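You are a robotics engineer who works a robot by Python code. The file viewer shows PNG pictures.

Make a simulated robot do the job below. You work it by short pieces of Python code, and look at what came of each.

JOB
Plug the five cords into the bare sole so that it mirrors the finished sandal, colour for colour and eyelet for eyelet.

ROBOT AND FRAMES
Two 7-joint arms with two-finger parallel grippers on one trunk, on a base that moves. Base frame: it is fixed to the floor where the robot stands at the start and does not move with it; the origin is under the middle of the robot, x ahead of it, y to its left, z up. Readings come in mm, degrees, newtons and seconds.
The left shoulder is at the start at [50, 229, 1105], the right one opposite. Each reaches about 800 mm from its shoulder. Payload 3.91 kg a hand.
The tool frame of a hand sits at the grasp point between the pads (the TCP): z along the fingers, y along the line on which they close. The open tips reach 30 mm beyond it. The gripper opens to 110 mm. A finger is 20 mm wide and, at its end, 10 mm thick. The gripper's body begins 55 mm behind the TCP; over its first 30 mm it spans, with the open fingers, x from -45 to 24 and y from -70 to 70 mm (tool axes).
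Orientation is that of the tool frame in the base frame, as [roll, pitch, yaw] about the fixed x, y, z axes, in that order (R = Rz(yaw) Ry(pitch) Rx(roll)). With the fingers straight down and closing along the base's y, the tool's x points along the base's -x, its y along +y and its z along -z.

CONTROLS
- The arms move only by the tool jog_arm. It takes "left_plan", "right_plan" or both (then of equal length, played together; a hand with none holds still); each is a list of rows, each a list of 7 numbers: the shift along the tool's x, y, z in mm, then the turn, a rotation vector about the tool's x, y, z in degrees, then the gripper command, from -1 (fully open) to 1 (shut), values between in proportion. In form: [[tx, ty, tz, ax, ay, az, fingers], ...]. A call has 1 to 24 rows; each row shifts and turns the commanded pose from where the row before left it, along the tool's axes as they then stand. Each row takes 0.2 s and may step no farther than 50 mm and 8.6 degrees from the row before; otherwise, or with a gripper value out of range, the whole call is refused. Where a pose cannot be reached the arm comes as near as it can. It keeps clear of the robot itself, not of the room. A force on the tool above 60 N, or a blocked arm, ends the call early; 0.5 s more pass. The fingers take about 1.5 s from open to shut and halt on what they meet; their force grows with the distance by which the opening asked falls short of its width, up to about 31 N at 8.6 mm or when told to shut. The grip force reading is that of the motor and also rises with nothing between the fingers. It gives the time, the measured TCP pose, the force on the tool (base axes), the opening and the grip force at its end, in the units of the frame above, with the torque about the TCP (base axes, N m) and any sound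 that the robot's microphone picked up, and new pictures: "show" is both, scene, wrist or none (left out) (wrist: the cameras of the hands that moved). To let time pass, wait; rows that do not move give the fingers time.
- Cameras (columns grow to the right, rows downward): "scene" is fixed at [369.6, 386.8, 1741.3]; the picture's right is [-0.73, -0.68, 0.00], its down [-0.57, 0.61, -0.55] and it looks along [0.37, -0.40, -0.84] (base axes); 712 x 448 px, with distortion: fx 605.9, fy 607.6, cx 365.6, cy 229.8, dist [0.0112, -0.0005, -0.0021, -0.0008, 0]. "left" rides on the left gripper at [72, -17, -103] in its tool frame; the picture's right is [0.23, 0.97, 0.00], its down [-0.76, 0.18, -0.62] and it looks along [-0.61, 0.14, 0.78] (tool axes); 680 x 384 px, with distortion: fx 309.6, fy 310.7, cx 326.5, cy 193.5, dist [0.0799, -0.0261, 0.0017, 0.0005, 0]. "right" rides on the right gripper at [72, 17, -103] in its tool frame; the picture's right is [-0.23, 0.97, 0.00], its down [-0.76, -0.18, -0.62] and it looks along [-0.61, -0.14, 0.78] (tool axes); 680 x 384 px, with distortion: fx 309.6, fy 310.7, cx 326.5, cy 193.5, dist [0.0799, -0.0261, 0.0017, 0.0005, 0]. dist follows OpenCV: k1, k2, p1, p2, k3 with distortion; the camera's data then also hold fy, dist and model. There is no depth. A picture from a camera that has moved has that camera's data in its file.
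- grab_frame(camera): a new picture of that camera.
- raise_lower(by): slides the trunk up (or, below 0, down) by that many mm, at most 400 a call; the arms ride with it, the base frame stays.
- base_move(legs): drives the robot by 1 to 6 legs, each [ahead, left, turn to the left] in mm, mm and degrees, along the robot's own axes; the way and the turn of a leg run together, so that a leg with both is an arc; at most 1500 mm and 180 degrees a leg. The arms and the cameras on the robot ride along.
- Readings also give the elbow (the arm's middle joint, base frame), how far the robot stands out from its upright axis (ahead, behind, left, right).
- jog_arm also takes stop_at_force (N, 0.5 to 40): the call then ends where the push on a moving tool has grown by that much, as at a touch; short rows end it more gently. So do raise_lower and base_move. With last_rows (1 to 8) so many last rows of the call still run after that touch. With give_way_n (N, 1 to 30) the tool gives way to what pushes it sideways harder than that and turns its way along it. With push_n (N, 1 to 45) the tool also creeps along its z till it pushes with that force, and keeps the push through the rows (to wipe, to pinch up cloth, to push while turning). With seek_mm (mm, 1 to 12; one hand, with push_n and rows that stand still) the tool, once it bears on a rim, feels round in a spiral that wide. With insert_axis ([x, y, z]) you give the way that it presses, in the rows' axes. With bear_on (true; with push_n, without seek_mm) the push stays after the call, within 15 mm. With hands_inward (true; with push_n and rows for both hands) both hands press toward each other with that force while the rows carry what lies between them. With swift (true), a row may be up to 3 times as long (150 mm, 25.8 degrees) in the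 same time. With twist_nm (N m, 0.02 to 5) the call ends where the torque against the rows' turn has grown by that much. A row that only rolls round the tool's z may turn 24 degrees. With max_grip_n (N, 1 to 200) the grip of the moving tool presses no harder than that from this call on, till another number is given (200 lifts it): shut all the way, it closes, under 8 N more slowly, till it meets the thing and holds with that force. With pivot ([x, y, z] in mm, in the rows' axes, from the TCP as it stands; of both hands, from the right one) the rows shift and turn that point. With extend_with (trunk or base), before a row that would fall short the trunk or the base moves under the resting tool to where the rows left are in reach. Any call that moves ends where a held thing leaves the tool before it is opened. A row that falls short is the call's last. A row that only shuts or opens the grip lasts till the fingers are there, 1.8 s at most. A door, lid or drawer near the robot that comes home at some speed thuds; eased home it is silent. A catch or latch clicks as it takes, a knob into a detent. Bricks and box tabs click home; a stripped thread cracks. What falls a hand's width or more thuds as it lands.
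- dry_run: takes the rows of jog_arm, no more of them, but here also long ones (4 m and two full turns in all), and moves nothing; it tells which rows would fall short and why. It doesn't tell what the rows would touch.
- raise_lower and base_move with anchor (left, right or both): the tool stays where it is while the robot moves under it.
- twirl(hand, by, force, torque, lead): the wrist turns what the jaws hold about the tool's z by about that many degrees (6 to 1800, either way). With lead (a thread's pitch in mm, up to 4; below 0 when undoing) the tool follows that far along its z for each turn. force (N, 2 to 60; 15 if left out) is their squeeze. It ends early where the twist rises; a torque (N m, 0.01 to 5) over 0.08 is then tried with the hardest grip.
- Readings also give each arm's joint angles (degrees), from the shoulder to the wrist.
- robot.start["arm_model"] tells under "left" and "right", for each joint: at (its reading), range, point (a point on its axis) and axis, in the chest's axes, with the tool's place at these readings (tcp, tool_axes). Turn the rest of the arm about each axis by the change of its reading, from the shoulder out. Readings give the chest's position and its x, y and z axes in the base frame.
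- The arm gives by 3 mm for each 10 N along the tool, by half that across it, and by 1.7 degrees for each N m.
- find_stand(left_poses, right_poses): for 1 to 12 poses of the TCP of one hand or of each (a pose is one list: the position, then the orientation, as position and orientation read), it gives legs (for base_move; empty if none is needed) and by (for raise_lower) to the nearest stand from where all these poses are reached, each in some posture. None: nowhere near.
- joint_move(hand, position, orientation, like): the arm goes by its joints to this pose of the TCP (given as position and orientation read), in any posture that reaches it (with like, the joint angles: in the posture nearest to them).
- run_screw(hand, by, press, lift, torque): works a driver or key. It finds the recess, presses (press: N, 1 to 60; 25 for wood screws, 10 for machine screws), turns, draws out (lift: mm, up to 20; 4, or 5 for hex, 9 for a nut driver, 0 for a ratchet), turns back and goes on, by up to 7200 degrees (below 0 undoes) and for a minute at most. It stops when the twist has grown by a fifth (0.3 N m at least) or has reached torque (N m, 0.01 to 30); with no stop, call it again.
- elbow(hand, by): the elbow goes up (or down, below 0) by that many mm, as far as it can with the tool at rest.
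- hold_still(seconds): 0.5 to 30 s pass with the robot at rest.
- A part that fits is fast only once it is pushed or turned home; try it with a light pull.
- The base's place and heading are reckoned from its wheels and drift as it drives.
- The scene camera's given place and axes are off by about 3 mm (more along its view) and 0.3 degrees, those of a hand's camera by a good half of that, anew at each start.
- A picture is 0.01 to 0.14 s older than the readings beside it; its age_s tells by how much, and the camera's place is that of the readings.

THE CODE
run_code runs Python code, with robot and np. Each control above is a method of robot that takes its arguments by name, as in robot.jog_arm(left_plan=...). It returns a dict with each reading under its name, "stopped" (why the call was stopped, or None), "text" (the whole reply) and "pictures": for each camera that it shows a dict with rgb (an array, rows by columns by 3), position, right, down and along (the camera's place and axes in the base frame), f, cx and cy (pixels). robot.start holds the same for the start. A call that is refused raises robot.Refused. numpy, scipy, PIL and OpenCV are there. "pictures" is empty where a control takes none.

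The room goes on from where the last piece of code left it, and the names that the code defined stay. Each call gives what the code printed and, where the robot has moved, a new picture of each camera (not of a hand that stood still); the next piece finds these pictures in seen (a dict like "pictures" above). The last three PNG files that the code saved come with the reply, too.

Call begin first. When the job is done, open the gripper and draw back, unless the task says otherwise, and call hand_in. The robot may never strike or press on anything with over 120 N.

Request:
begin()

```text
The code runs in /workdir/runs/start0.
clock: 0.0
left_position: [396.9, 127.6, 1175.6]
left_orientation: [180.0, -0.1, 180.0]
left_force: [0.2, 0.6, 0.1]
left_torque: [0.02, 0.02, 0.0]
left_width: 110.0
left_finger_force: 0.0
left_joint angles: [124.3, 32.9, -86.6, 94.2, -58.3, 108.7, -112.5]
left_elbow: [272.3, 380.5, 1257.9]
right_position: [268.0, -105.3, 1191.4]
right_orientation: [-179.9, 0.0, -180.0]
right_force: [0.2, -0.5, -0.1]
right_torque: [-0.03, 0.0, 0.0]
right_width: 110.1
right_finger_force: 0.0
right_joint angles: [117.5, 30.5, -61.9, 112.4, -47.9, 115.2, -82.0]
right_elbow: [291.4, -372.2, 1242.1]
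trunk travel left (down, up): [-325.0, 178.0]
robot x, y, heading: [1.8, -1.3, -0.1]
stands out: [441.0, 295.0, 443.0, 439.0]
chest position: [1.1, 0.3, 1105.1]
chest axes: [[1.0, 0.0, 0.0], [0.0, 1.0, 0.0], [0.0, 0.0, 1.0]]
at 0 s; pictures: scene, right, left
```

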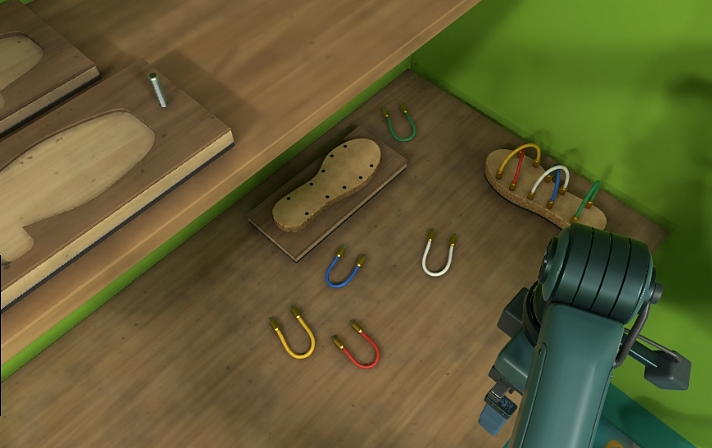

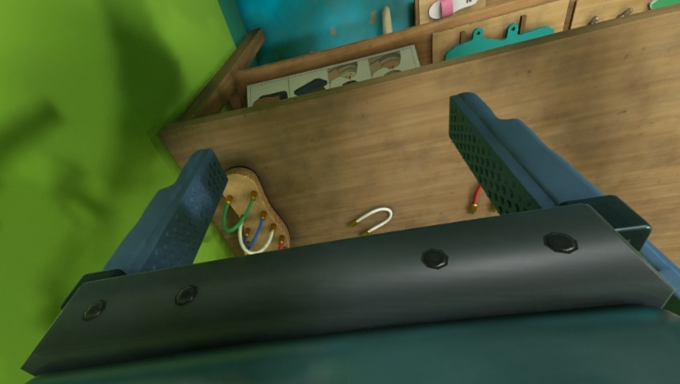

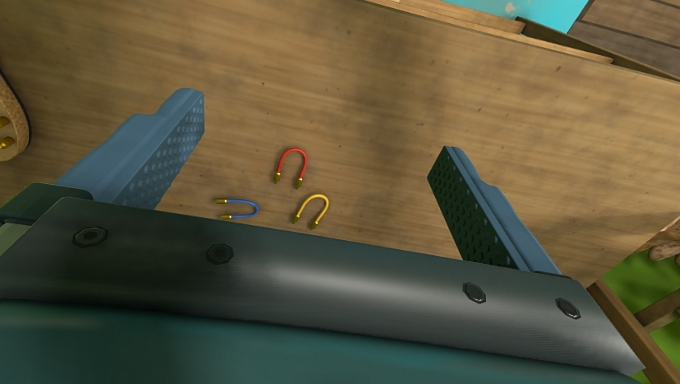

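```python
import cv2
from PIL import Image
s=robot.start
print(s.keys())
print(s['text'])
for k,p in s['pictures'].items():
    print(k,{a:b for a,b in p.items() if a!='rgb'})
print(s['arm_model'])
def save(name,rgb,box=None,z=1):
    im=Image.fromarray(rgb)
    if box: im=im.crop(box)
    im=im.resize((int(im.width*z),int(im.height*z)),Image.BICUBIC)
    im.save(name)
save('a.png',s['pictures']['scene']['rgb'],(230,80,630,390),3.5)
```

```text
dict_keys(['stopped', 'text', 'clock', 'left_position', 'left_orientation', 'left_force', 'left_torque', 'left_width', 'left_finger_force', 'left_joint angles', 'left_elbow', 'right_position', 'right_orientation', 'right_force', 'right_torque', 'right_width', 'right_finger_force', 'right_joint angles', 'right_elbow', 'trunk travel left (down, up)', 'robot x, y, heading', 'stands out', 'chest position', 'chest axes', 'pictures', 'arm_model'])
clock: 0.0
left_position: [396.9, 127.6, 1175.6]
left_orientation: [180.0, -0.1, 180.0]
left_force: [0.2, 0.6, 0.1]
left_torque: [0.02, 0.02, 0.0]
left_width: 110.0
left_finger_force: 0.0
left_joint angles: [124.3, 32.9, -86.6, 94.2, -58.3, 108.7, -112.5]
left_elbow: [272.3, 380.5, 1257.9]
right_position: [268.0, -105.3, 1191.4]
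right_orientation: [-179.9, 0.0, -180.0]
right_force: [0.2, -0.5, -0.1]
right_torque: [-0.03, 0.0, 0.0]
right_width: 110.1
right_finger_force: 0.0
right_joint angles: [117.5, 30.5, -61.9, 112.4, -47.9, 115.2, -82.0]
right_elbow: [291.4, -372.2, 1242.1]
trunk travel left (down, up): [-325.0, 178.0]
robot x, y, heading: [1.8, -1.3, -0.1]
stands out: [441.0, 295.0, 443.0, 439.0]
chest position: [1.1, 0.3, 1105.1]
chest axes: [[1.0, 0.0, 0.0], [0.0, 1.0, 0.0], [0.0, 0.0, 1.0]]
scene {'position': array([ 369.6,  386.8, 1741.3]), 'right': array([-0.7321, -0.6812,  0.    ]), 'down': array([-0.5709,  0.6135, -0.5457]), 'along': array([ 0.3717, -0.3995, -0.838 ]), 'f': 605.9, 'cx': 365.6, 'cy': 229.8, 'fy': 607.6, 'dist': array([ 0.0112, -0.0005, -0.0021, -0.0008,  0.    ]), 'model': 'radial', 'age_s': 0.137}
right {'position': array([ 194.2,  -88. , 1294.2]), 'right': array([2.271e-01, 9.739e-01, 6.000e-04]), 'down': array([ 0.7615, -0.178 ,  0.6232]), 'along': array([ 0.607 , -0.141 , -0.7821]), 'f': 309.6, 'cx': 326.5, 'cy': 193.5, 'fy': 310.7, 'dist': array([ 0.0799, -0.0261,  0.0017,  0.0005,  0.    ]), 'model': 'radial', 'age_s': 0.122}
left {'position': array([ 324.4,  110.1, 1280.7]), 'right': array([-0.2275,  0.9738, -0.001 ]), 'down': array([0.7613, 0.1784, 0.6235]), 'along': array([ 0.6073,  0.1412, -0.7819]), 'f': 309.6, 'cx': 326.5, 'cy': 193.5, 'fy': 310.7, 'dist': array([ 0.0799, -0.0261,  0.0017,  0.0005,  0.    ]), 'model': 'radial', 'age_s': 0.126}
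{'left': {'at': [124.33, 32.92, -86.56, 94.16, -58.29, 108.67, -112.51], 'range': [[-66.0, 170.0], [-23.0, 147.0], [-147.0, 147.0], [2.0, 144.0], [-164.0, 164.0], [-115.0, 115.0], [-172.0, 172.0]], 'point': [[50.0, 164.6, 0.0], [50.0, 229.0, 0.0], [114.5, 279.5, 44.0], [273.2, 380.7, 153.9], [322.4, 306.4, 194.6], [396.5, 127.8, 259.9], [396.4, 127.8, 204.9]], 'axis': [[0.0, -1.0, 0.0], [-0.564, 0.0, 0.8258], [-0.6932, -0.5435, -0.4734], [0.5899, -0.0503, -0.8059], [-0.3628, 0.8751, -0.3202], [0.9238, 0.383, -0.0001], [0.0, 0.0002, 1.0]], 'slides': [False, False, False, False, False, False, False], 'tcp': [396.4, 127.8, 69.9], 'tool_axes': [[-1.0, -0.0002, 0.0], [-0.0002, 1.0, -0.0002], [0.0, -0.0002, -1.0]]}, 'right': {'at': [117.54, 30.47, -61.86, 112.42, -47.9, 115.16, -81.97], 'range': [[-66.0, 170.0], [-23.0, 147.0], [-147.0, 147.0], [2.0, 144.0], [-164.0, 164.0], [-115.0, 115.0], [-172.0, 172.0]], 'point': [[50.0, -164.6, 0.0], [50.0, -229.0, 0.0], [121.1, -276.2, 37.1], [290.5, -371.0, 136.0], [293.8, -288.6, 189.0], [268.0, -105.8, 275.9], [268.0, -105.8, 220.9]], 'axis': [[0.0, -1.0, 0.0], [0.4623, 0.0, -0.8867], [0.7642, -0.5071, 0.3985], [-0.6198, -0.4065, 0.6713], [-0.1265, 0.896, 0.4257], [-0.9902, -0.1398, -0.0001], [0.0, 0.0006, -1.0]], 'slides': [False, False, False, False, False, False, False], 'tcp': [268.0, -105.7, 85.9], 'tool_axes': [[-1.0, -0.0001, 0.0], [-0.0001, 1.0, 0.0006], [0.0, 0.0006, -1.0]]}}
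at 0 s; pictures: a.png
```

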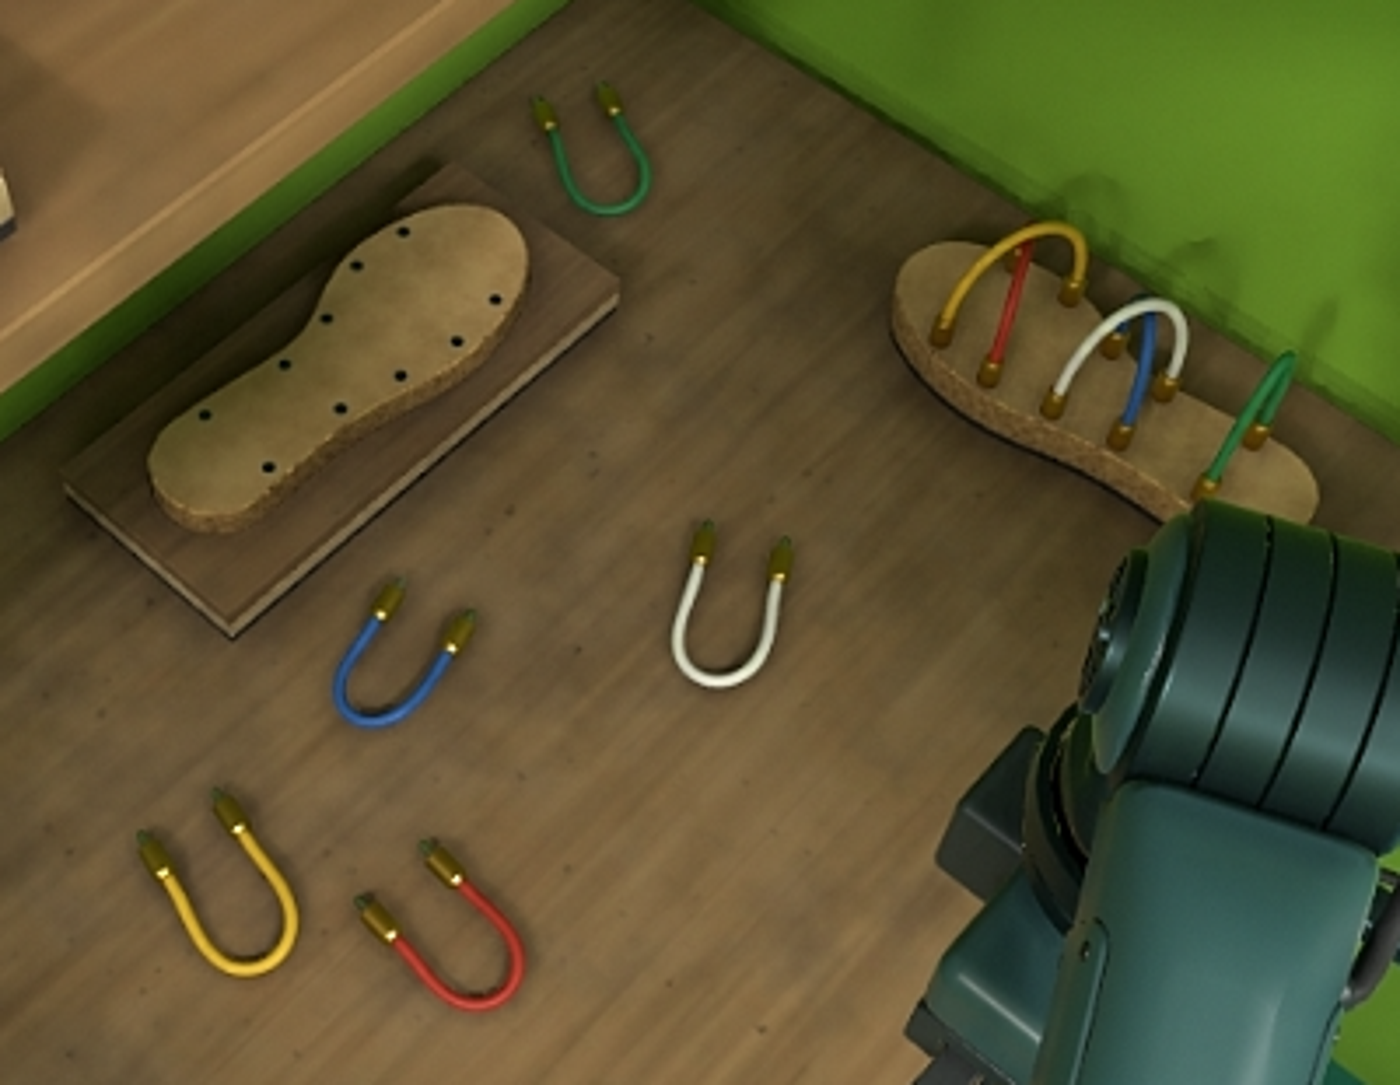

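```python
from scipy.spatial.transform import Rotation as Rot
np.set_printoptions(precision=2,suppress=True,linewidth=160)
def K(p): return np.array([[p['f'],0,p['cx']],[0,p['fy'],p['cy']],[0,0,1.]])
def CR(p): return np.array([p['right'],p['down'],p['along']]).T
def ray(p,u,v):
    x=cv2.undistortPointsIter(np.array([[[u,v]]],float),K(p),np.array(p['dist'],float),None,None,(cv2.TERM_CRITERIA_COUNT|cv2.TERM_CRITERIA_EPS,50,1e-9))[0,0]
    d=CR(p)@np.array([x[0],x[1],1.]); return np.array(p['position'],float),d/np.linalg.norm(d)
def onz(p,u,v,z):
    o,d=ray(p,u,v); return o+d*(z-o[2])/d[2]
def proj(p,P):
    P=np.atleast_2d(np.array(P,float)); Q=(P-p['position'])@CR(p)
    return cv2.projectPoints(Q,np.zeros(3),np.zeros(3),K(p),np.array(p['dist'],float))[0][:,0]
def tri(obs):
    A=np.zeros((3,3));b=np.zeros(3);rs=[]
    for p,u,v in obs:
        o,d=ray(p,u,v);M=np.eye(3)-np.outer(d,d);A+=M;b+=M@o;rs.append((o,M))
    X=np.linalg.solve(A,b); return X,[round(float(np.linalg.norm(M@(X-o))),2) for o,M in rs]
P0=s['pictures']; S0=P0['scene']
zs=lambda u,v:(u/3.5+230-.36,v/3.5+80-.36)
for a,b in [((375,915),(298,184)),((440,860),(278,178)),((152,853),(314,224)),((228,810),(296,218)),((388,600),(224,217)),((460,630),(220,201))]:
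    print(tri([(S0,*zs(*a)),(P0['left'],*b)]))
for a,b in [((704,545),(365,233)),((782,562),(354,222))]:
    print(tri([(S0,*zs(*a)),(P0['right'],*b)]))
```

```text
(array([664.64, 137.43, 828.3 ]), [1.76, 1.76])
(array([660.02,  99.1 , 829.62]), [0.12, 0.12])
(array([764.08, 186.24, 821.98]), [0.2, 0.2])
(array([752.86, 147.33, 825.1 ]), [0.37, 0.37])
(array([778.48,  10.79, 827.01]), [2.79, 2.79])
(array([738.98,   0.82, 827.64]), [1.1, 1.1])
(array([ 680.01, -117.41,  828.84]), [1.48, 1.48])
(array([ 643.75, -135.33,  829.1 ]), [2.48, 2.48])
at 0 s; pictures: none, as the robot has not moved
```

```python
ZT=823
for n,(a,z) in dict(red1=((375,915),828),red2=((440,860),828),redU=((490,1000),826),y1=((152,853),828),y2=((228,810),828),yU=((255,970),826),b1=((388,600),828),b2=((460,630),828),bU=((360,718),826),w1=((704,545),828),w2=((782,562),828),wU=((712,682),826),g1=((543,112),828),g2=((610,100),828),gU=((612,210),826),
  bd1=((232,625),835),bd2=((62,475),835),bd3=((620,285),835),bd4=((450,162),835),corner=((640,-30),823),wall1=((1400,420),823),back1=((0,445),823),toe=((905,260),843),heel=((1315,505),843)).items():
    print(n,onz(S0,*zs(*a),z))
for a in [(403,232),(356,265),(326,318),(284,365),(204,414),(495,299),(457,342),(400,376),(340,408),(268,467)]:
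    print(onz(S0,*zs(*a),855))
print()
for a in [(941,338),(988,380),(1052,410),(1120,440),(1205,495),(1015,265),(1070,298),(1113,352),(1165,395),(1257,440)]:
    print(onz(S0,*zs(*a),843))
print(onz(S0,233,130,1000),onz(S0,233,130,1100))
```

```text
red1 [663.54 138.82 828.  ]
red2 [660.46  98.7  828.  ]
redU [597.8  132.11 826.  ]
y1 [761.35 187.72 828.  ]
y2 [751.4  148.41 828.  ]
yU [685.43 194.27 826.  ]
b1 [776.69  14.07 828.  ]
b2 [738.31   2.11 828.  ]
bU [740.93  70.41 826.  ]
w1 [ 681.28 -119.33  828.  ]
w2 [ 645.72 -138.43  828.  ]
wU [628.2  -61.61 826.  ]
g1 [ 942.71 -287.12  828.  ]
g2 [ 920.19 -321.21  828.  ]
gU [ 864.46 -258.93  826.  ]
bd1 [820.01  79.83 835.  ]
bd2 [949.52  77.9  835.  ]
bd3 [ 820.79 -214.57  835.  ]
bd4 [ 951.29 -216.66  835.  ]
corner [ 981.84 -421.01  823.  ]
wall1 [ 461.45 -435.22  823.  ]
back1 [995.7   83.49 823.  ]
toe [ 713.54 -329.23  843.  ]
heel [ 464.05 -340.71  843.  ]
[ 922.16 -148.54  855.  ]
[ 924.57 -114.41  855.  ]
[910.62 -77.61 855.  ]
[904.54 -40.52 855.  ]
[912.05   9.71 855.  ]
[ 853.56 -148.41  855.  ]
[ 848.59 -113.39  855.  ]
[855.06 -76.79 855.  ]
[863.42 -40.82 855.  ]
[864.05  10.27 855.  ]

[ 666.9  -298.72  843.  ]
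[ 632.05 -292.84  843.  ]
[ 596.05 -299.56  843.  ]
[ 559.21 -307.54  843.  ]
[ 508.28 -308.04  843.  ]
[ 667.17 -367.37  843.  ]
[ 631.87 -368.55  843.  ]
[ 594.09 -353.38  843.  ]
[ 558.09 -348.01  843.  ]
[ 507.2  -355.74  843.  ]
[ 988.57   39.01 1000.  ] [ 905.07   85.93 1100.  ]
at 0 s; pictures: none, as the robot has not moved
```

```python
R0=P0['right'];L0=P0['left']
for u,v in [(160,130),(400,72),(660,10)]: print('R edge',onz(R0,u,v,823))
for u,v in [(400,3),(540,42),(675,85)]: print('L edge',onz(L0,u,v,823))
for u,v in [(217,5),(238,45)]: print('floor line',onz(R0,u,v,0))
for u,v in [(410,68),(668,230),(655,250)]: print('S',onz(S0,u,v,823))
print(onz(S0,640,400,0),onz(S0,700,440,0))
save('a.png',R0['rgb'],None,2)
save('b.png',S0['rgb'],None,2)
save('c.png',L0['rgb'],None,2)
```

```text
R edge [ 367.97 -408.99  823.  ]
R edge [362.98 -16.3  823.  ]
R edge [365.79 307.33 823.  ]
L edge [363.85 212.95 823.  ]
L edge [366.52 409.09 823.  ]
L edge [376.65 626.44 823.  ]
floor line [ 283.61 -505.27    0.  ]
floor line [ 418.17 -486.17    0.  ]
S [ 992.05 -424.57  823.  ]
S [ 376.6  -421.95  823.  ]
S [ 373.07 -367.9   823.  ]
[ 159.32 -554.61    0.  ] [ -19.11 -567.13    0.  ]
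at 0 s; pictures: a.png, b.png, c.png
```

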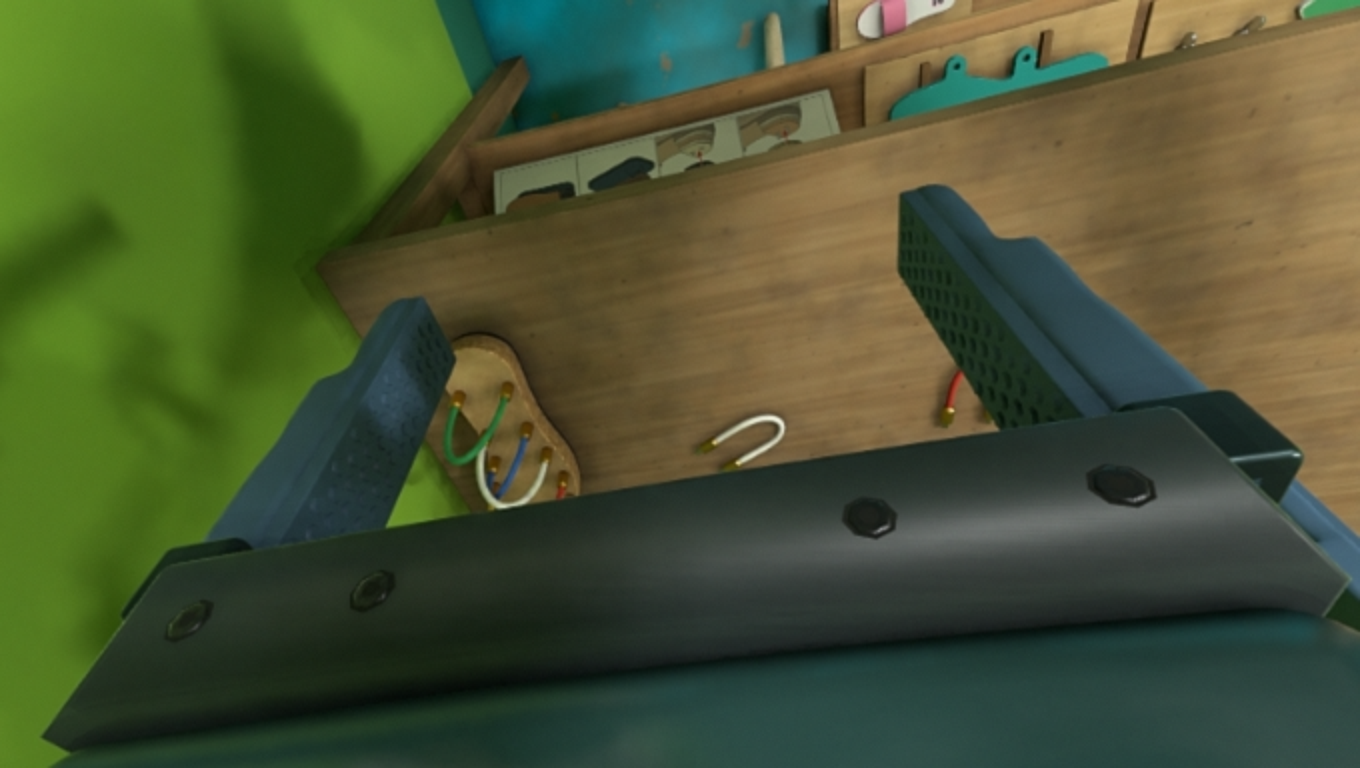

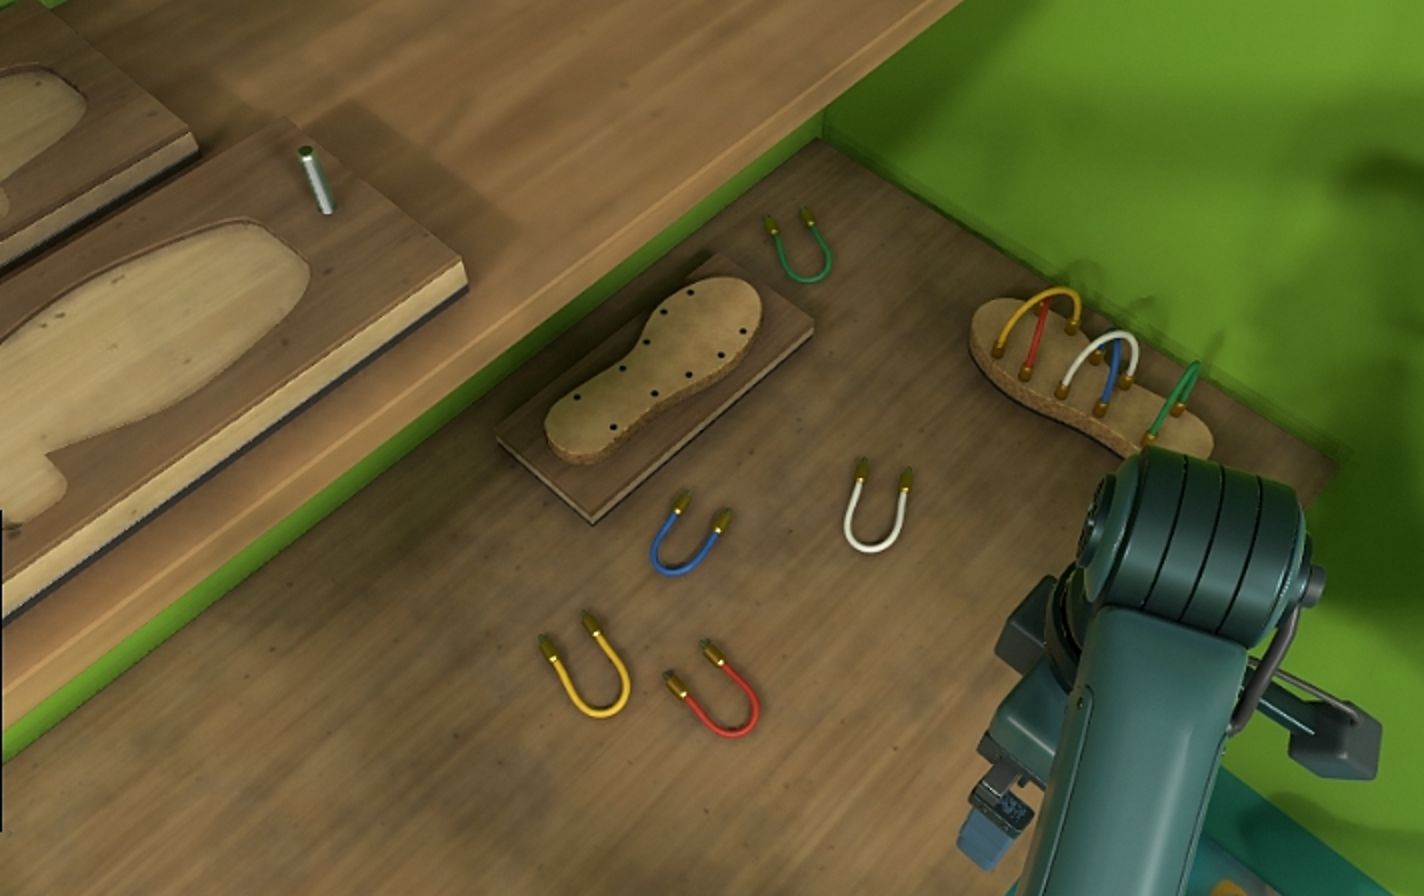

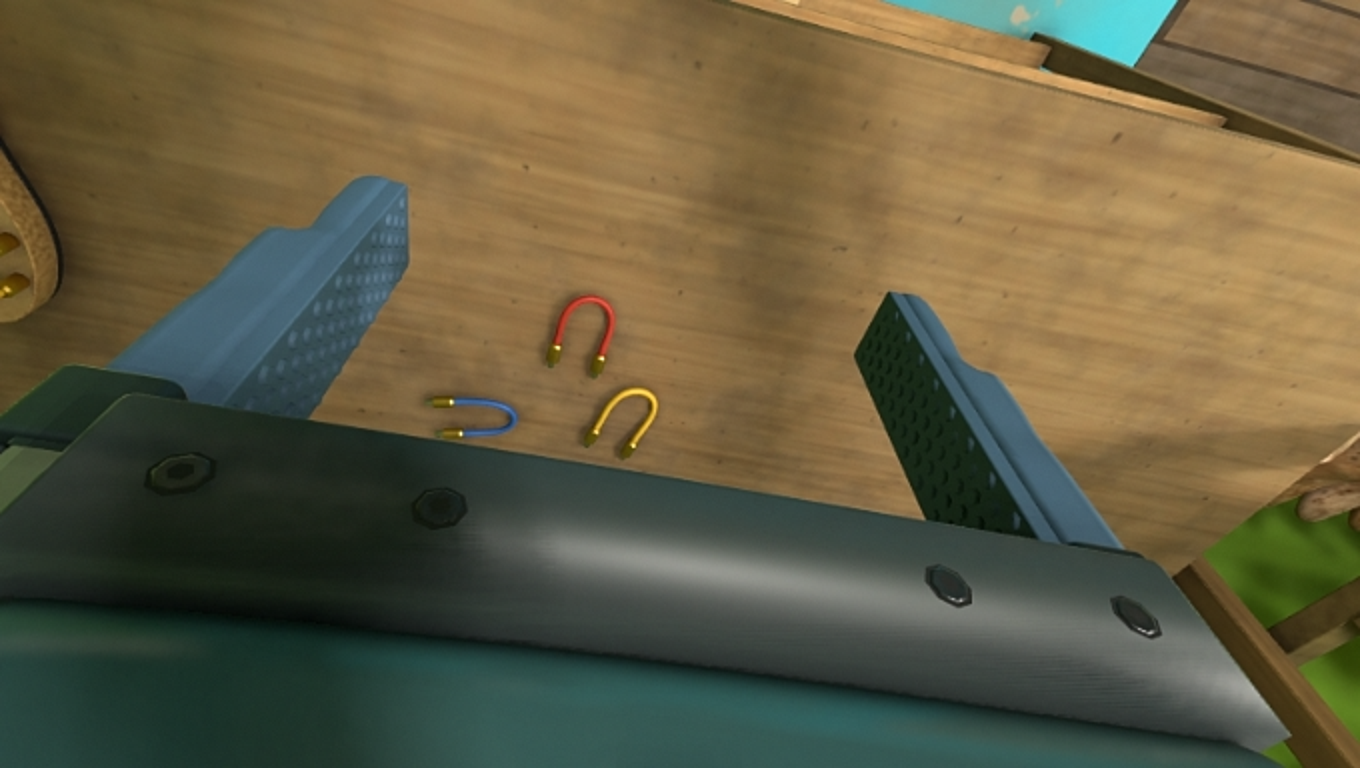

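```python
ST=dict(s); GR={'left':-1,'right':-1}
def upd(r):
    for k,v in r.items():
        if k not in('pictures',): ST[k]=v
    return r
def RM(o): return Rot.from_euler('xyz',o,degrees=True).as_matrix()
def EU(R): return Rot.from_matrix(R).as_euler('xyz',degrees=True)
def pose(h): return np.array(ST[h+'_position'],float),RM(ST[h+'_orientation'])
def rows_to(p0,R0,p1,R1,g,step=30,ang=7,n=None):
    rv=Rot.from_matrix(R0.T@R1).as_rotvec(); d=np.array(p1,float)-p0
    if n is None: n=max(1,int(np.ceil(np.linalg.norm(d)/step)),int(np.ceil(np.degrees(np.linalg.norm(rv))/ang)))
    rows=[];R=R0.copy();dR=Rot.from_rotvec(rv/n).as_matrix()
    for i in range(n):
        rows.append([*map(float,R.T@d/n),*map(float,np.degrees(rv/n)),float(g)]);R=R@dR
    return rows
def brief(h,r=None):
    r=r or ST
    print(h,'t=%.0f'%r['clock'],'p',r[h+'_position'],'o',r[h+'_orientation'],'F',r[h+'_force'],'w',r[h+'_width'],r[h+'_finger_force'],'q',r[h+'_joint angles'],'el',r[h+'_elbow'],'STOP:' if r.get('stopped') else '',r.get('stopped') or '')
def go(h,p,R=None,g=None,step=30,ang=7,quiet=False,**kw):
    p0,R0=pose(h)
    if R is None:R=R0
    if p is None:p=p0
    if g is not None: GR[h]=g
    rows=rows_to(p0,R0,p,R,GR[h],step,ang)
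    for i in range(0,len(rows),24):
        r=upd(robot.jog_arm(**{h+'_plan':rows[i:i+24]},**kw))
        if r['stopped']: break
    if not quiet: brief(h,r)
    return r
def dry(h,p,R):
    p0,R0=pose(h)
    r=robot.dry_run(**{h+'_plan':rows_to(p0,R0,p,R,GR[h],n=8)}); print(r['text']); return r
def tool(z,x):
    z=np.array(z,float);z/=np.linalg.norm(z);x=np.array(x,float);x-=z*(x@z);x/=np.linalg.norm(x)
    return np.array([x,np.cross(z,x),z]).T
def grab(c):
    r=robot.grab_frame(camera=c); return r['pictures'][c]
o,d=ray(S0,481,0); print('shelf corner',o+d*(-440-o[1])/d[1])
R=tool([-.5,0,-.87],[-1,0,0])
dry('left',[270,190,1120],R)
```

```text
shelf corner [ 856.58 -440.   1053.19]
every row is in reach
at 0 s; pictures: scene
```

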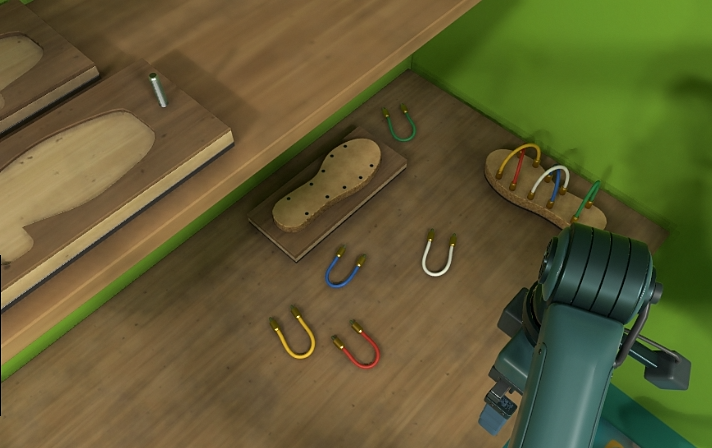

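```python
r=go('left',[270,190,1120],R); print(r['stands out'])
```

```text
left t=2 p [268.8, 191.1, 1117.7] o [-179.8, -29.6, -179.9] F [0.0, -0.8, 0.3] w 110.0 0.0 q [125.3, 49.8, -96.6, 114.8, -32.1, 109.4, -106.8] el [228.1, 450.9, 1227.1]  
[417.0, 295.0, 515.0, 439.0]
at 2 s; pictures: scene, left
```

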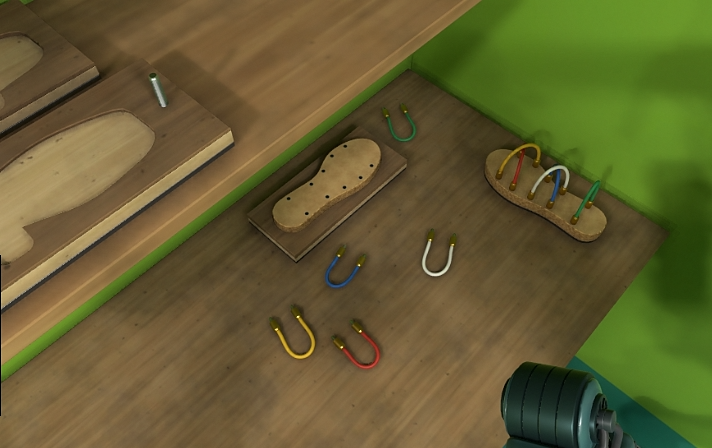

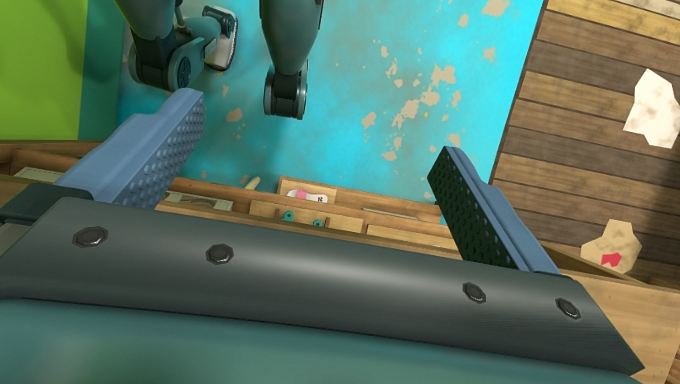

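```python
L1=seen['left'];save('a.png',L1['rgb'],(0,0,480,280),3)
print({a:b for a,b in L1.items() if a!='rgb'})
for z in (0,400,500,600): print(z,onz(L1,287,118,z),onz(L1,160,92,z),onz(L1,232,70,z))
Rf=tool([1,0,-1],[-1,0,-1])
print(EU(Rf))
for h in('left','right'):
    r=robot.find_stand(**{h+'_poses':[[912,y,890,*EU(Rf)] for y in(-148,10)]}); print(h,r['text'])
save('b.png',seen['scene']['rgb'],(470,120,630,260),7)
```

```text
{'position': array([ 257.3,  173.9, 1244.8]), 'right': array([-0.2 ,  0.97,  0.11]), 'down': array([0.97, 0.18, 0.16]), 'along': array([ 0.14,  0.14, -0.98]), 'f': 309.6, 'cx': 326.5, 'cy': 193.5, 'fy': 310.7, 'dist': array([ 0.08, -0.03,  0.  ,  0.  ,  0.  ]), 'model': 'radial', 'age_s': 0.131}
0 [173.3  141.59   0.  ] [ 181.3  -314.79    0.  ] [ 48.5  -82.91   0.  ]
400 [200.3  151.97 400.  ] [ 205.72 -157.75  400.  ] [115.6   -0.39 400.  ]
500 [207.04 154.57 500.  ] [ 211.83 -118.49  500.  ] [132.37  20.24 500.  ]
600 [213.79 157.17 600.  ] [217.93 -79.24 600.  ] [149.14  40.87 600.  ]
[180.  45. 180.]
left legs: [[75.0, -75.0, 0.0], [0.0, 0.0, -60.0]]
by: 0.0
right legs: [[75.0, 0.0, 0.0], [0.0, 0.0, 60.0]]
by: 0.0
at 2 s; pictures: scene, a.png, b.png
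```

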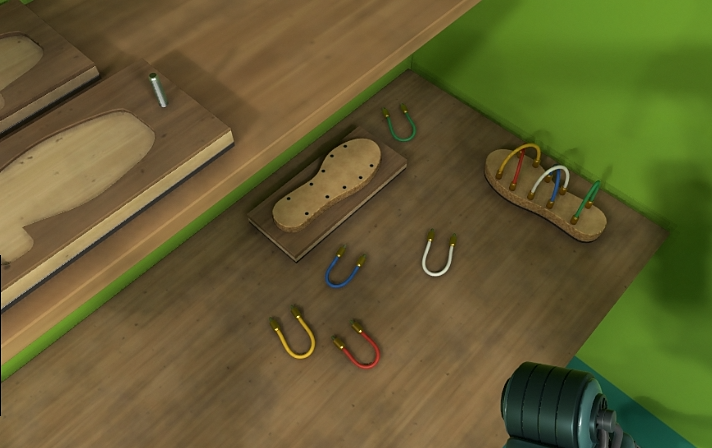

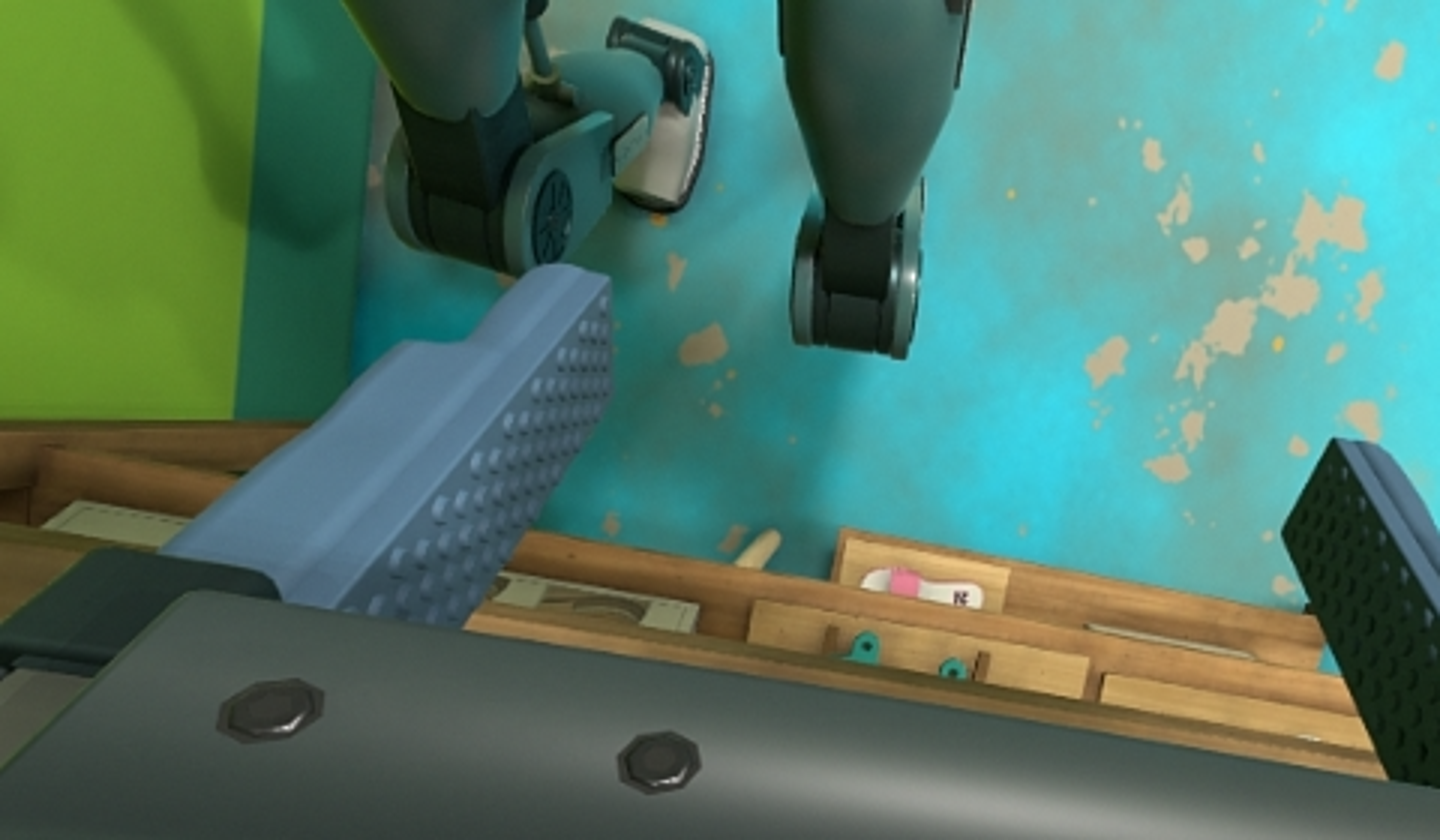

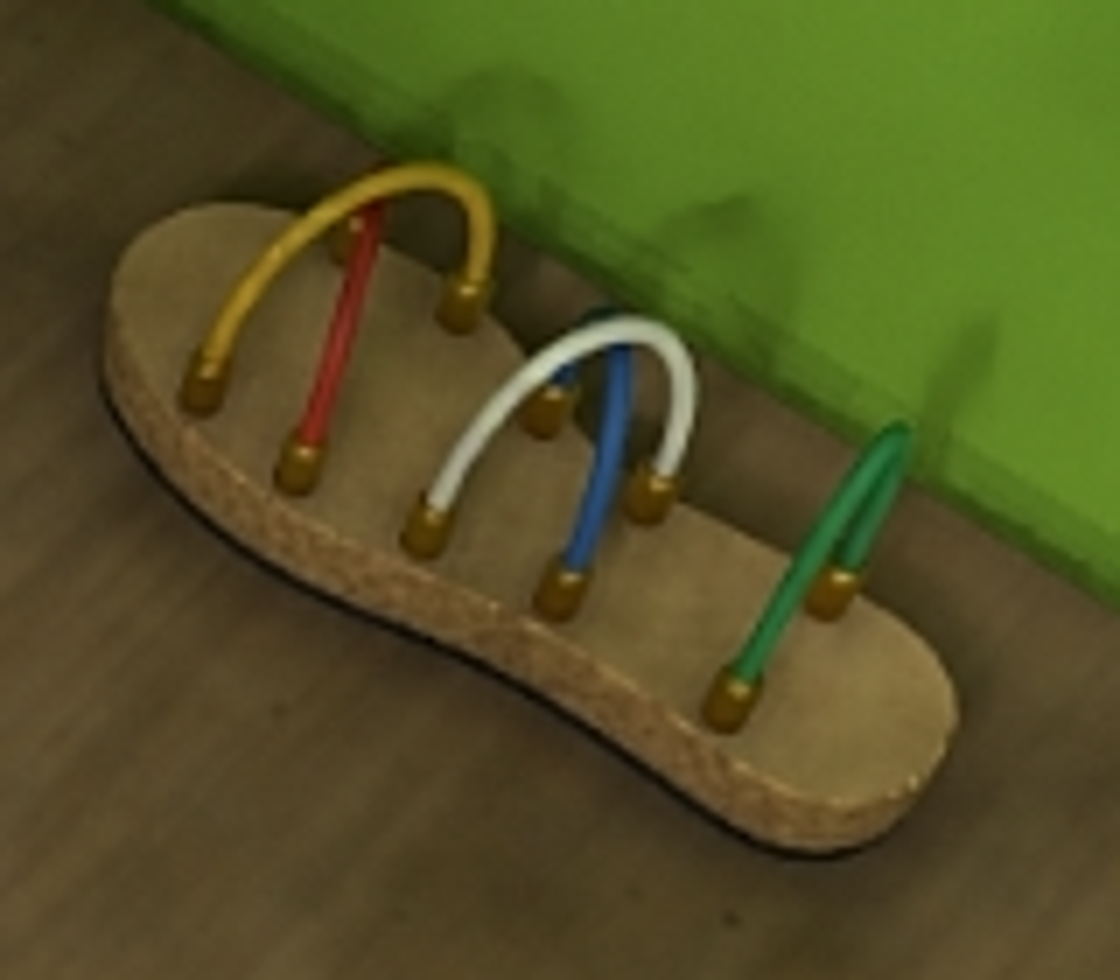

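```python
r=go('left',[450,180,1180],tool([0.2,0,-1],[-1,0,0]))
r=go('left',[600,120,1230],Rf)
A1=grab('left')
r=go('left',[600,120,1060],tool([1,0,-.55],[-1,0,-1]))
A2=grab('left')
save('a.png',A1['rgb'][::-1,::-1],None,2);save('b.png',A2['rgb'][::-1,::-1],None,2)
```

```text
left t=4 p [449.1, 177.6, 1179.4] o [179.7, 11.1, 179.8] F [-0.9, -0.3, -0.5] w 110.0 0.1 q [130.9, 38.6, -97.2, 92.8, -66.4, 100.7, -125.4] el [244.2, 409.2, 1269.0]  
left t=5 p [601.8, 121.8, 1229.9] o [-179.9, 44.8, -179.7] F [0.0, 0.2, 0.5] w 110.0 0.1 q [128.5, 24.5, -100.4, 76.3, -92.7, 76.0, -127.2] el [277.7, 337.5, 1282.3]  
left t=7 p [598.8, 116.8, 1063.8] o [179.9, 61.5, 179.7] F [-0.5, 0.1, 0.1] w 110.0 0.0 q [116.0, 32.3, -113.2, 105.4, -135.4, 62.9, -89.0] el [298.0, 379.8, 1216.2]
at 7 s; pictures: scene, left, a.png, b.png
```

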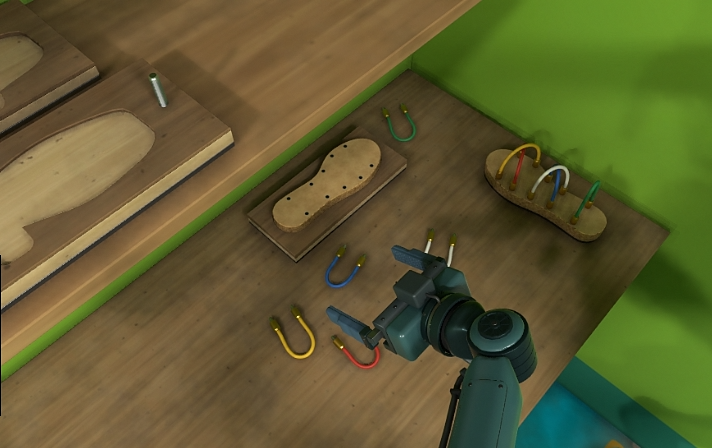

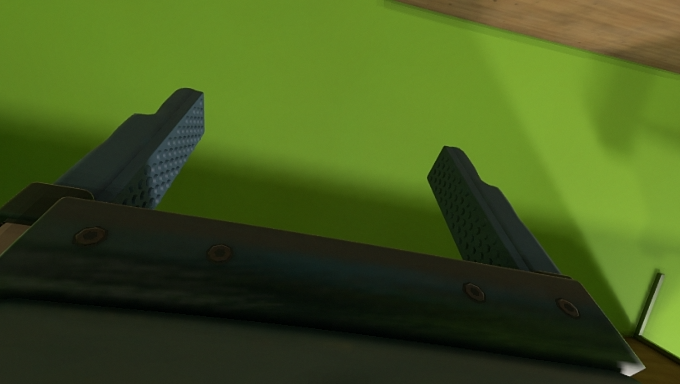

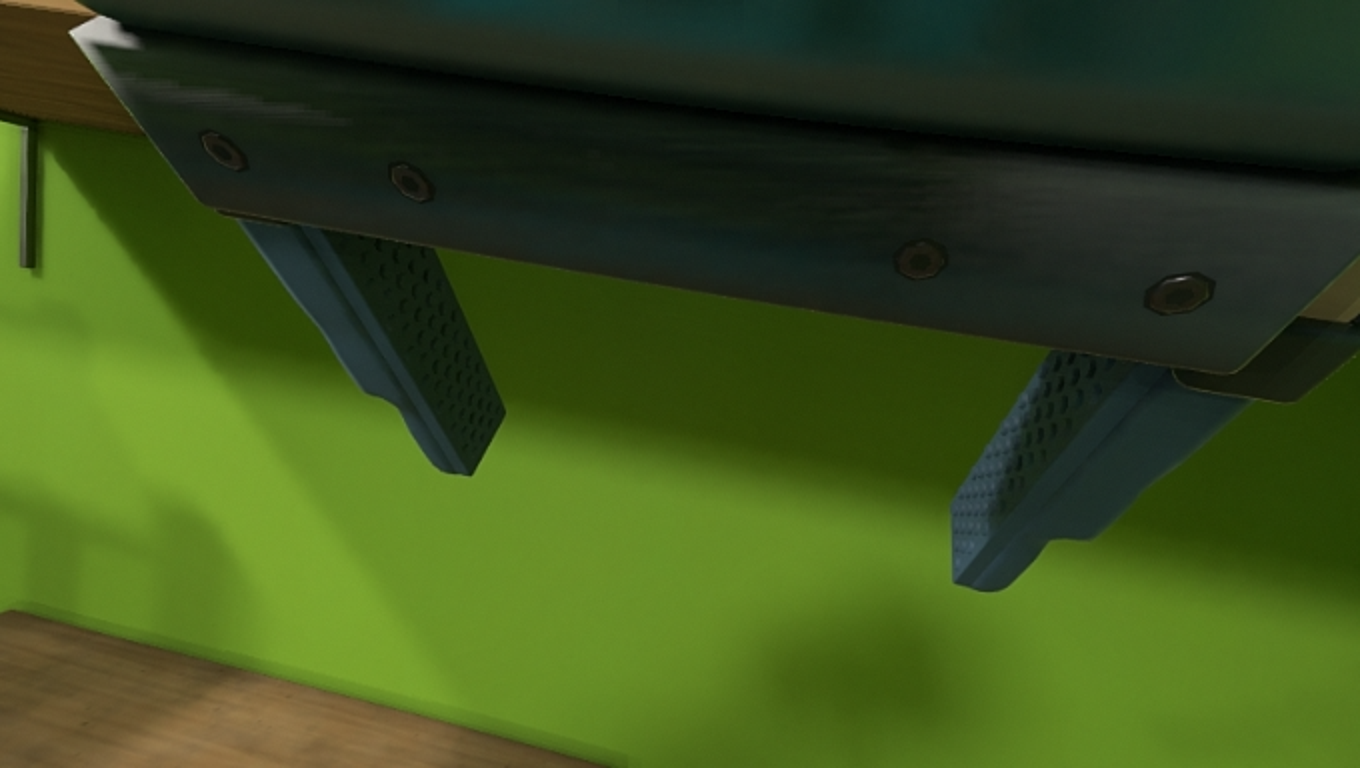

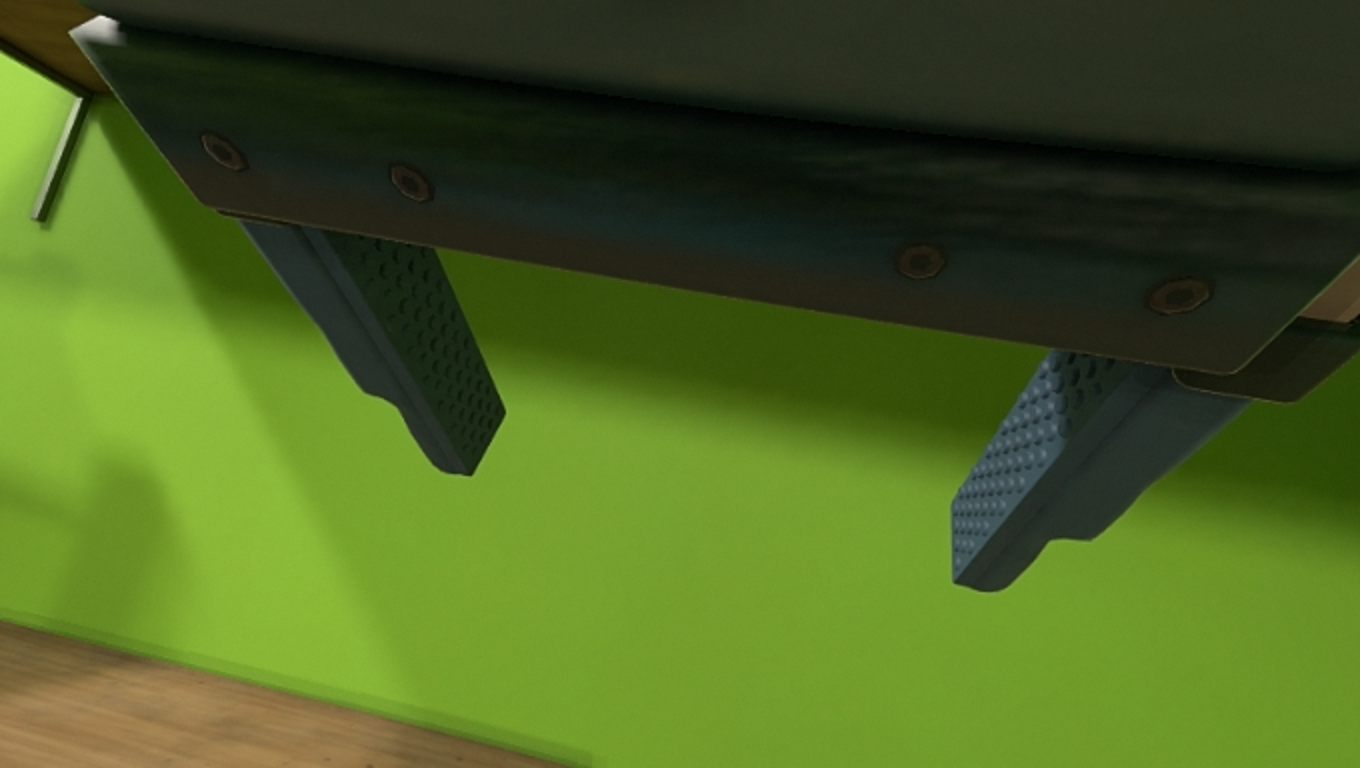

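```python
un=lambda u,v:(679.5-u/2,383.5-v/2)
print(tri([(A1,*un(28,266)),(A2,*un(38,220))]),tri([(A1,*un(32,120)),(A2,*un(84,98))]))
def onx(p,u,v,x):
    o,d=ray(p,u,v); return o+d*(x-o[0])/d[0]
print(onx(A1,*un(120,132),1005), onz(A1,*un(300,680),823))
for z in (1280,1300,1320): print(onz(S0,411,57,z),onz(S0,0,365,z),onz(S0,481,0,z))
```

```text
(array([1012.82,  866.38, 1174.37]), [0.27, 0.27]) (array([1025.82,  884.97, 1314.74]), [0.48, 0.48])
[1005.    760.25 1314.49] [1003.61  530.05  823.  ]
[ 692.9   -34.85 1280.  ] [ 698.63  456.95 1280.  ] [ 696.07 -167.48 1280.  ]
[ 678.89  -16.57 1300.  ] [ 684.36  453.91 1300.  ] [ 681.92 -143.45 1300.  ]
[ 664.87    1.71 1320.  ] [ 670.1   450.86 1320.  ] [ 667.76 -119.42 1320.  ]
at 7 s; pictures: none, as the robot has not moved
```

```python
Rd=tool([0,0,-1],[-1,0,0])
R20=tool([0.25,0,-1],[-1,0,0])
dry('left',[630,125,875],R20)
r=go('left',[600,125,960],R20)
r=go('left',[630,125,875],R20)
B1=grab('left')
save('a.png',B1['rgb'],(180,0,500,240),4)
```

```text
every row is in reach
left t=9 p [603.2, 126.6, 958.6] o [-179.8, 14.0, 179.8] F [-0.4, 0.0, 0.4] w 110.0 0.0 q [105.4, 22.2, -109.2, 71.7, -82.5, 72.5, -132.1] el [330.5, 329.6, 1176.5]  
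left t=10 p [626.7, 125.2, 877.3] o [179.9, 13.9, -179.6] F [0.0, 0.0, -0.4] w 110.0 0.1 q [95.9, 17.5, -110.9, 61.9, -85.8, 66.0, -134.8] el [352.0, 304.1, 1128.7]
at 10 s; pictures: scene, left, a.png
```

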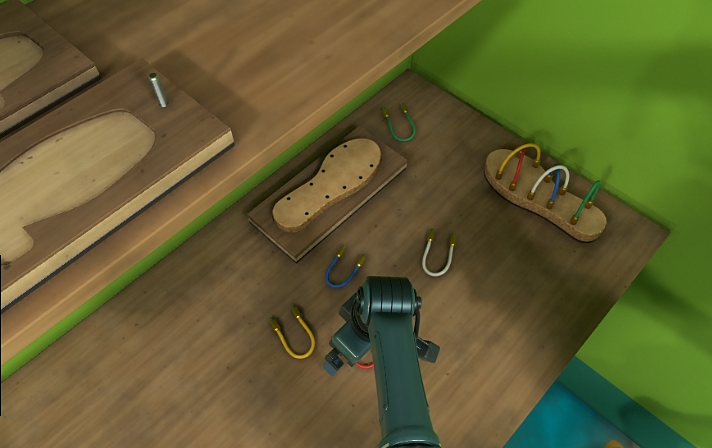

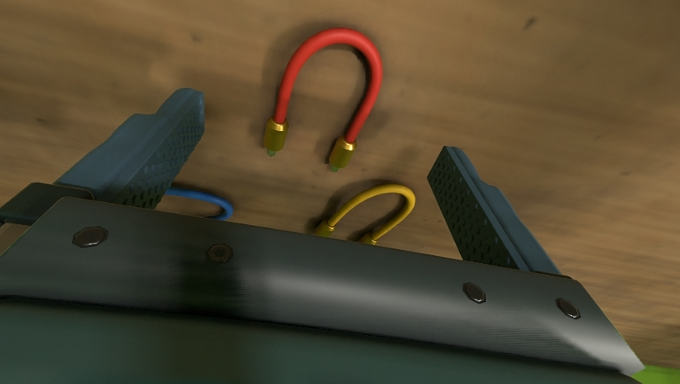

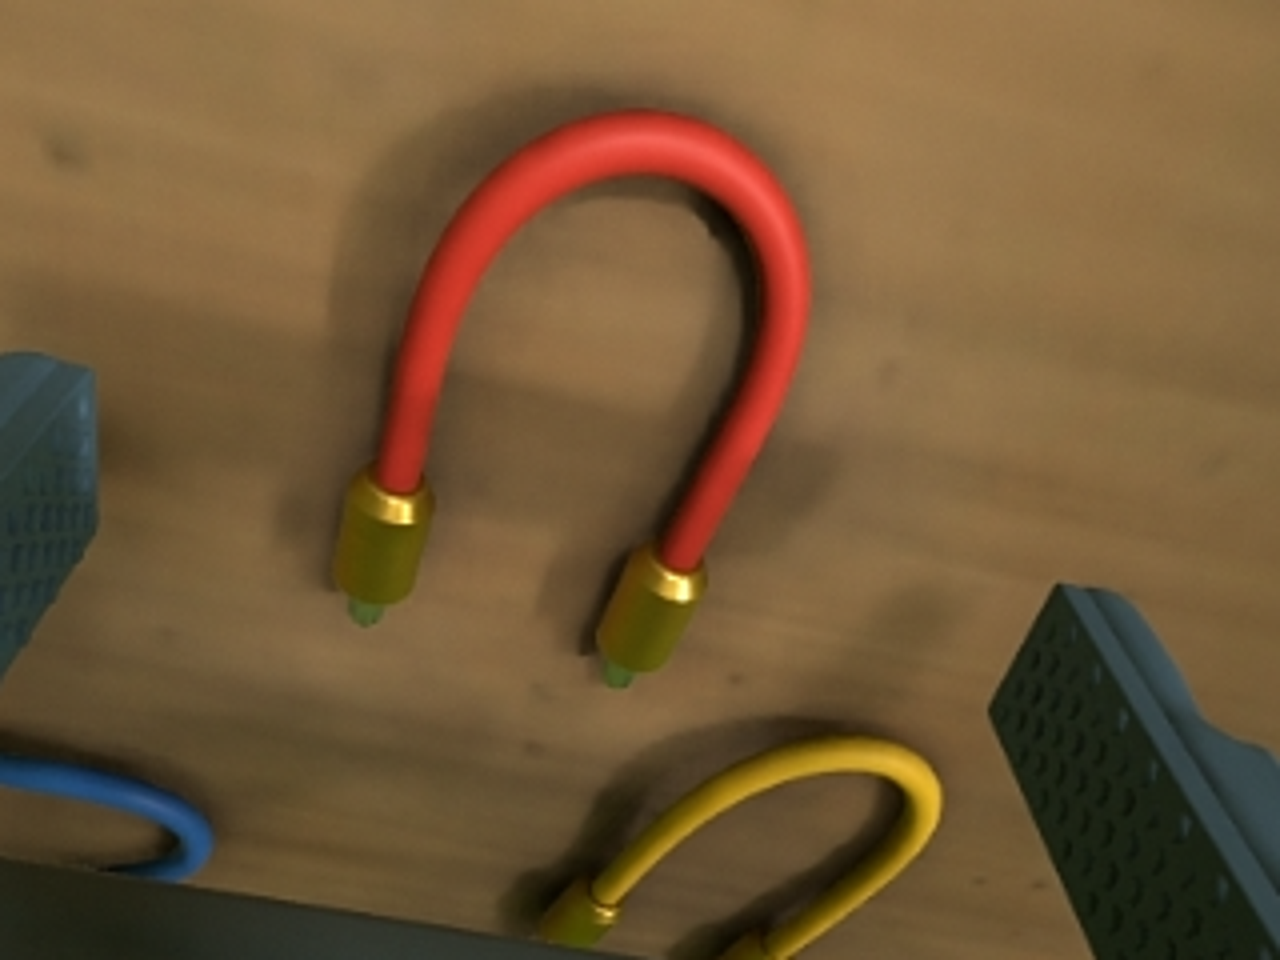

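```python
r=upd(robot.hold_still(seconds=0.5));brief('left')
B1=grab('left')
Rb=tool([-0.45,0,-1],[-1,0,0])
dry('left',[620,120,870],Rb)
r=go('left',[620,120,870],Rb)
r=upd(robot.hold_still(seconds=0.5));brief('left')
B2=grab('left')
save('a.png',B2['rgb'],(180,0,500,240),4)
```

```text
left t=10 p [626.7, 125.4, 877.6] o [179.9, 13.9, -179.6] F [0.9, 0.1, 0.0] w 110.0 0.2 q [95.9, 17.6, -111.0, 62.0, -85.9, 65.9, -134.7] el [352.4, 302.1, 1129.4]  
left hand would fall short: row 6, 7, 8 (row 6: the arm is stretched; short by 1.0 mm and 4.0 degrees; no clear posture reaches the last pose from here; it does with the base 100.0 mm ahead and 0.0 to the left; it does with the tool turned by [0.0, -30.0, 0.0] degrees about the base axes; with extend_with the robot looks for a place from which the rows are in reach)
left t=12 p [623.5, 123.2, 869.3] o [-179.9, -8.3, 180.0] F [-0.8, 0.1, -0.1] w 110.0 0.2 q [87.1, -4.6, -106.1, 11.1, -72.6, 92.1, -164.7] el [357.5, 183.9, 1086.7]  
left t=12 p [623.5, 123.1, 869.1] o [-179.9, -8.2, 180.0] F [0.6, -0.3, 0.9] w 110.0 0.1 q [87.1, -4.6, -106.2, 11.2, -72.7, 92.1, -164.6] el [357.5, 183.9, 1086.7]
at 12 s; pictures: scene, left, a.png
```

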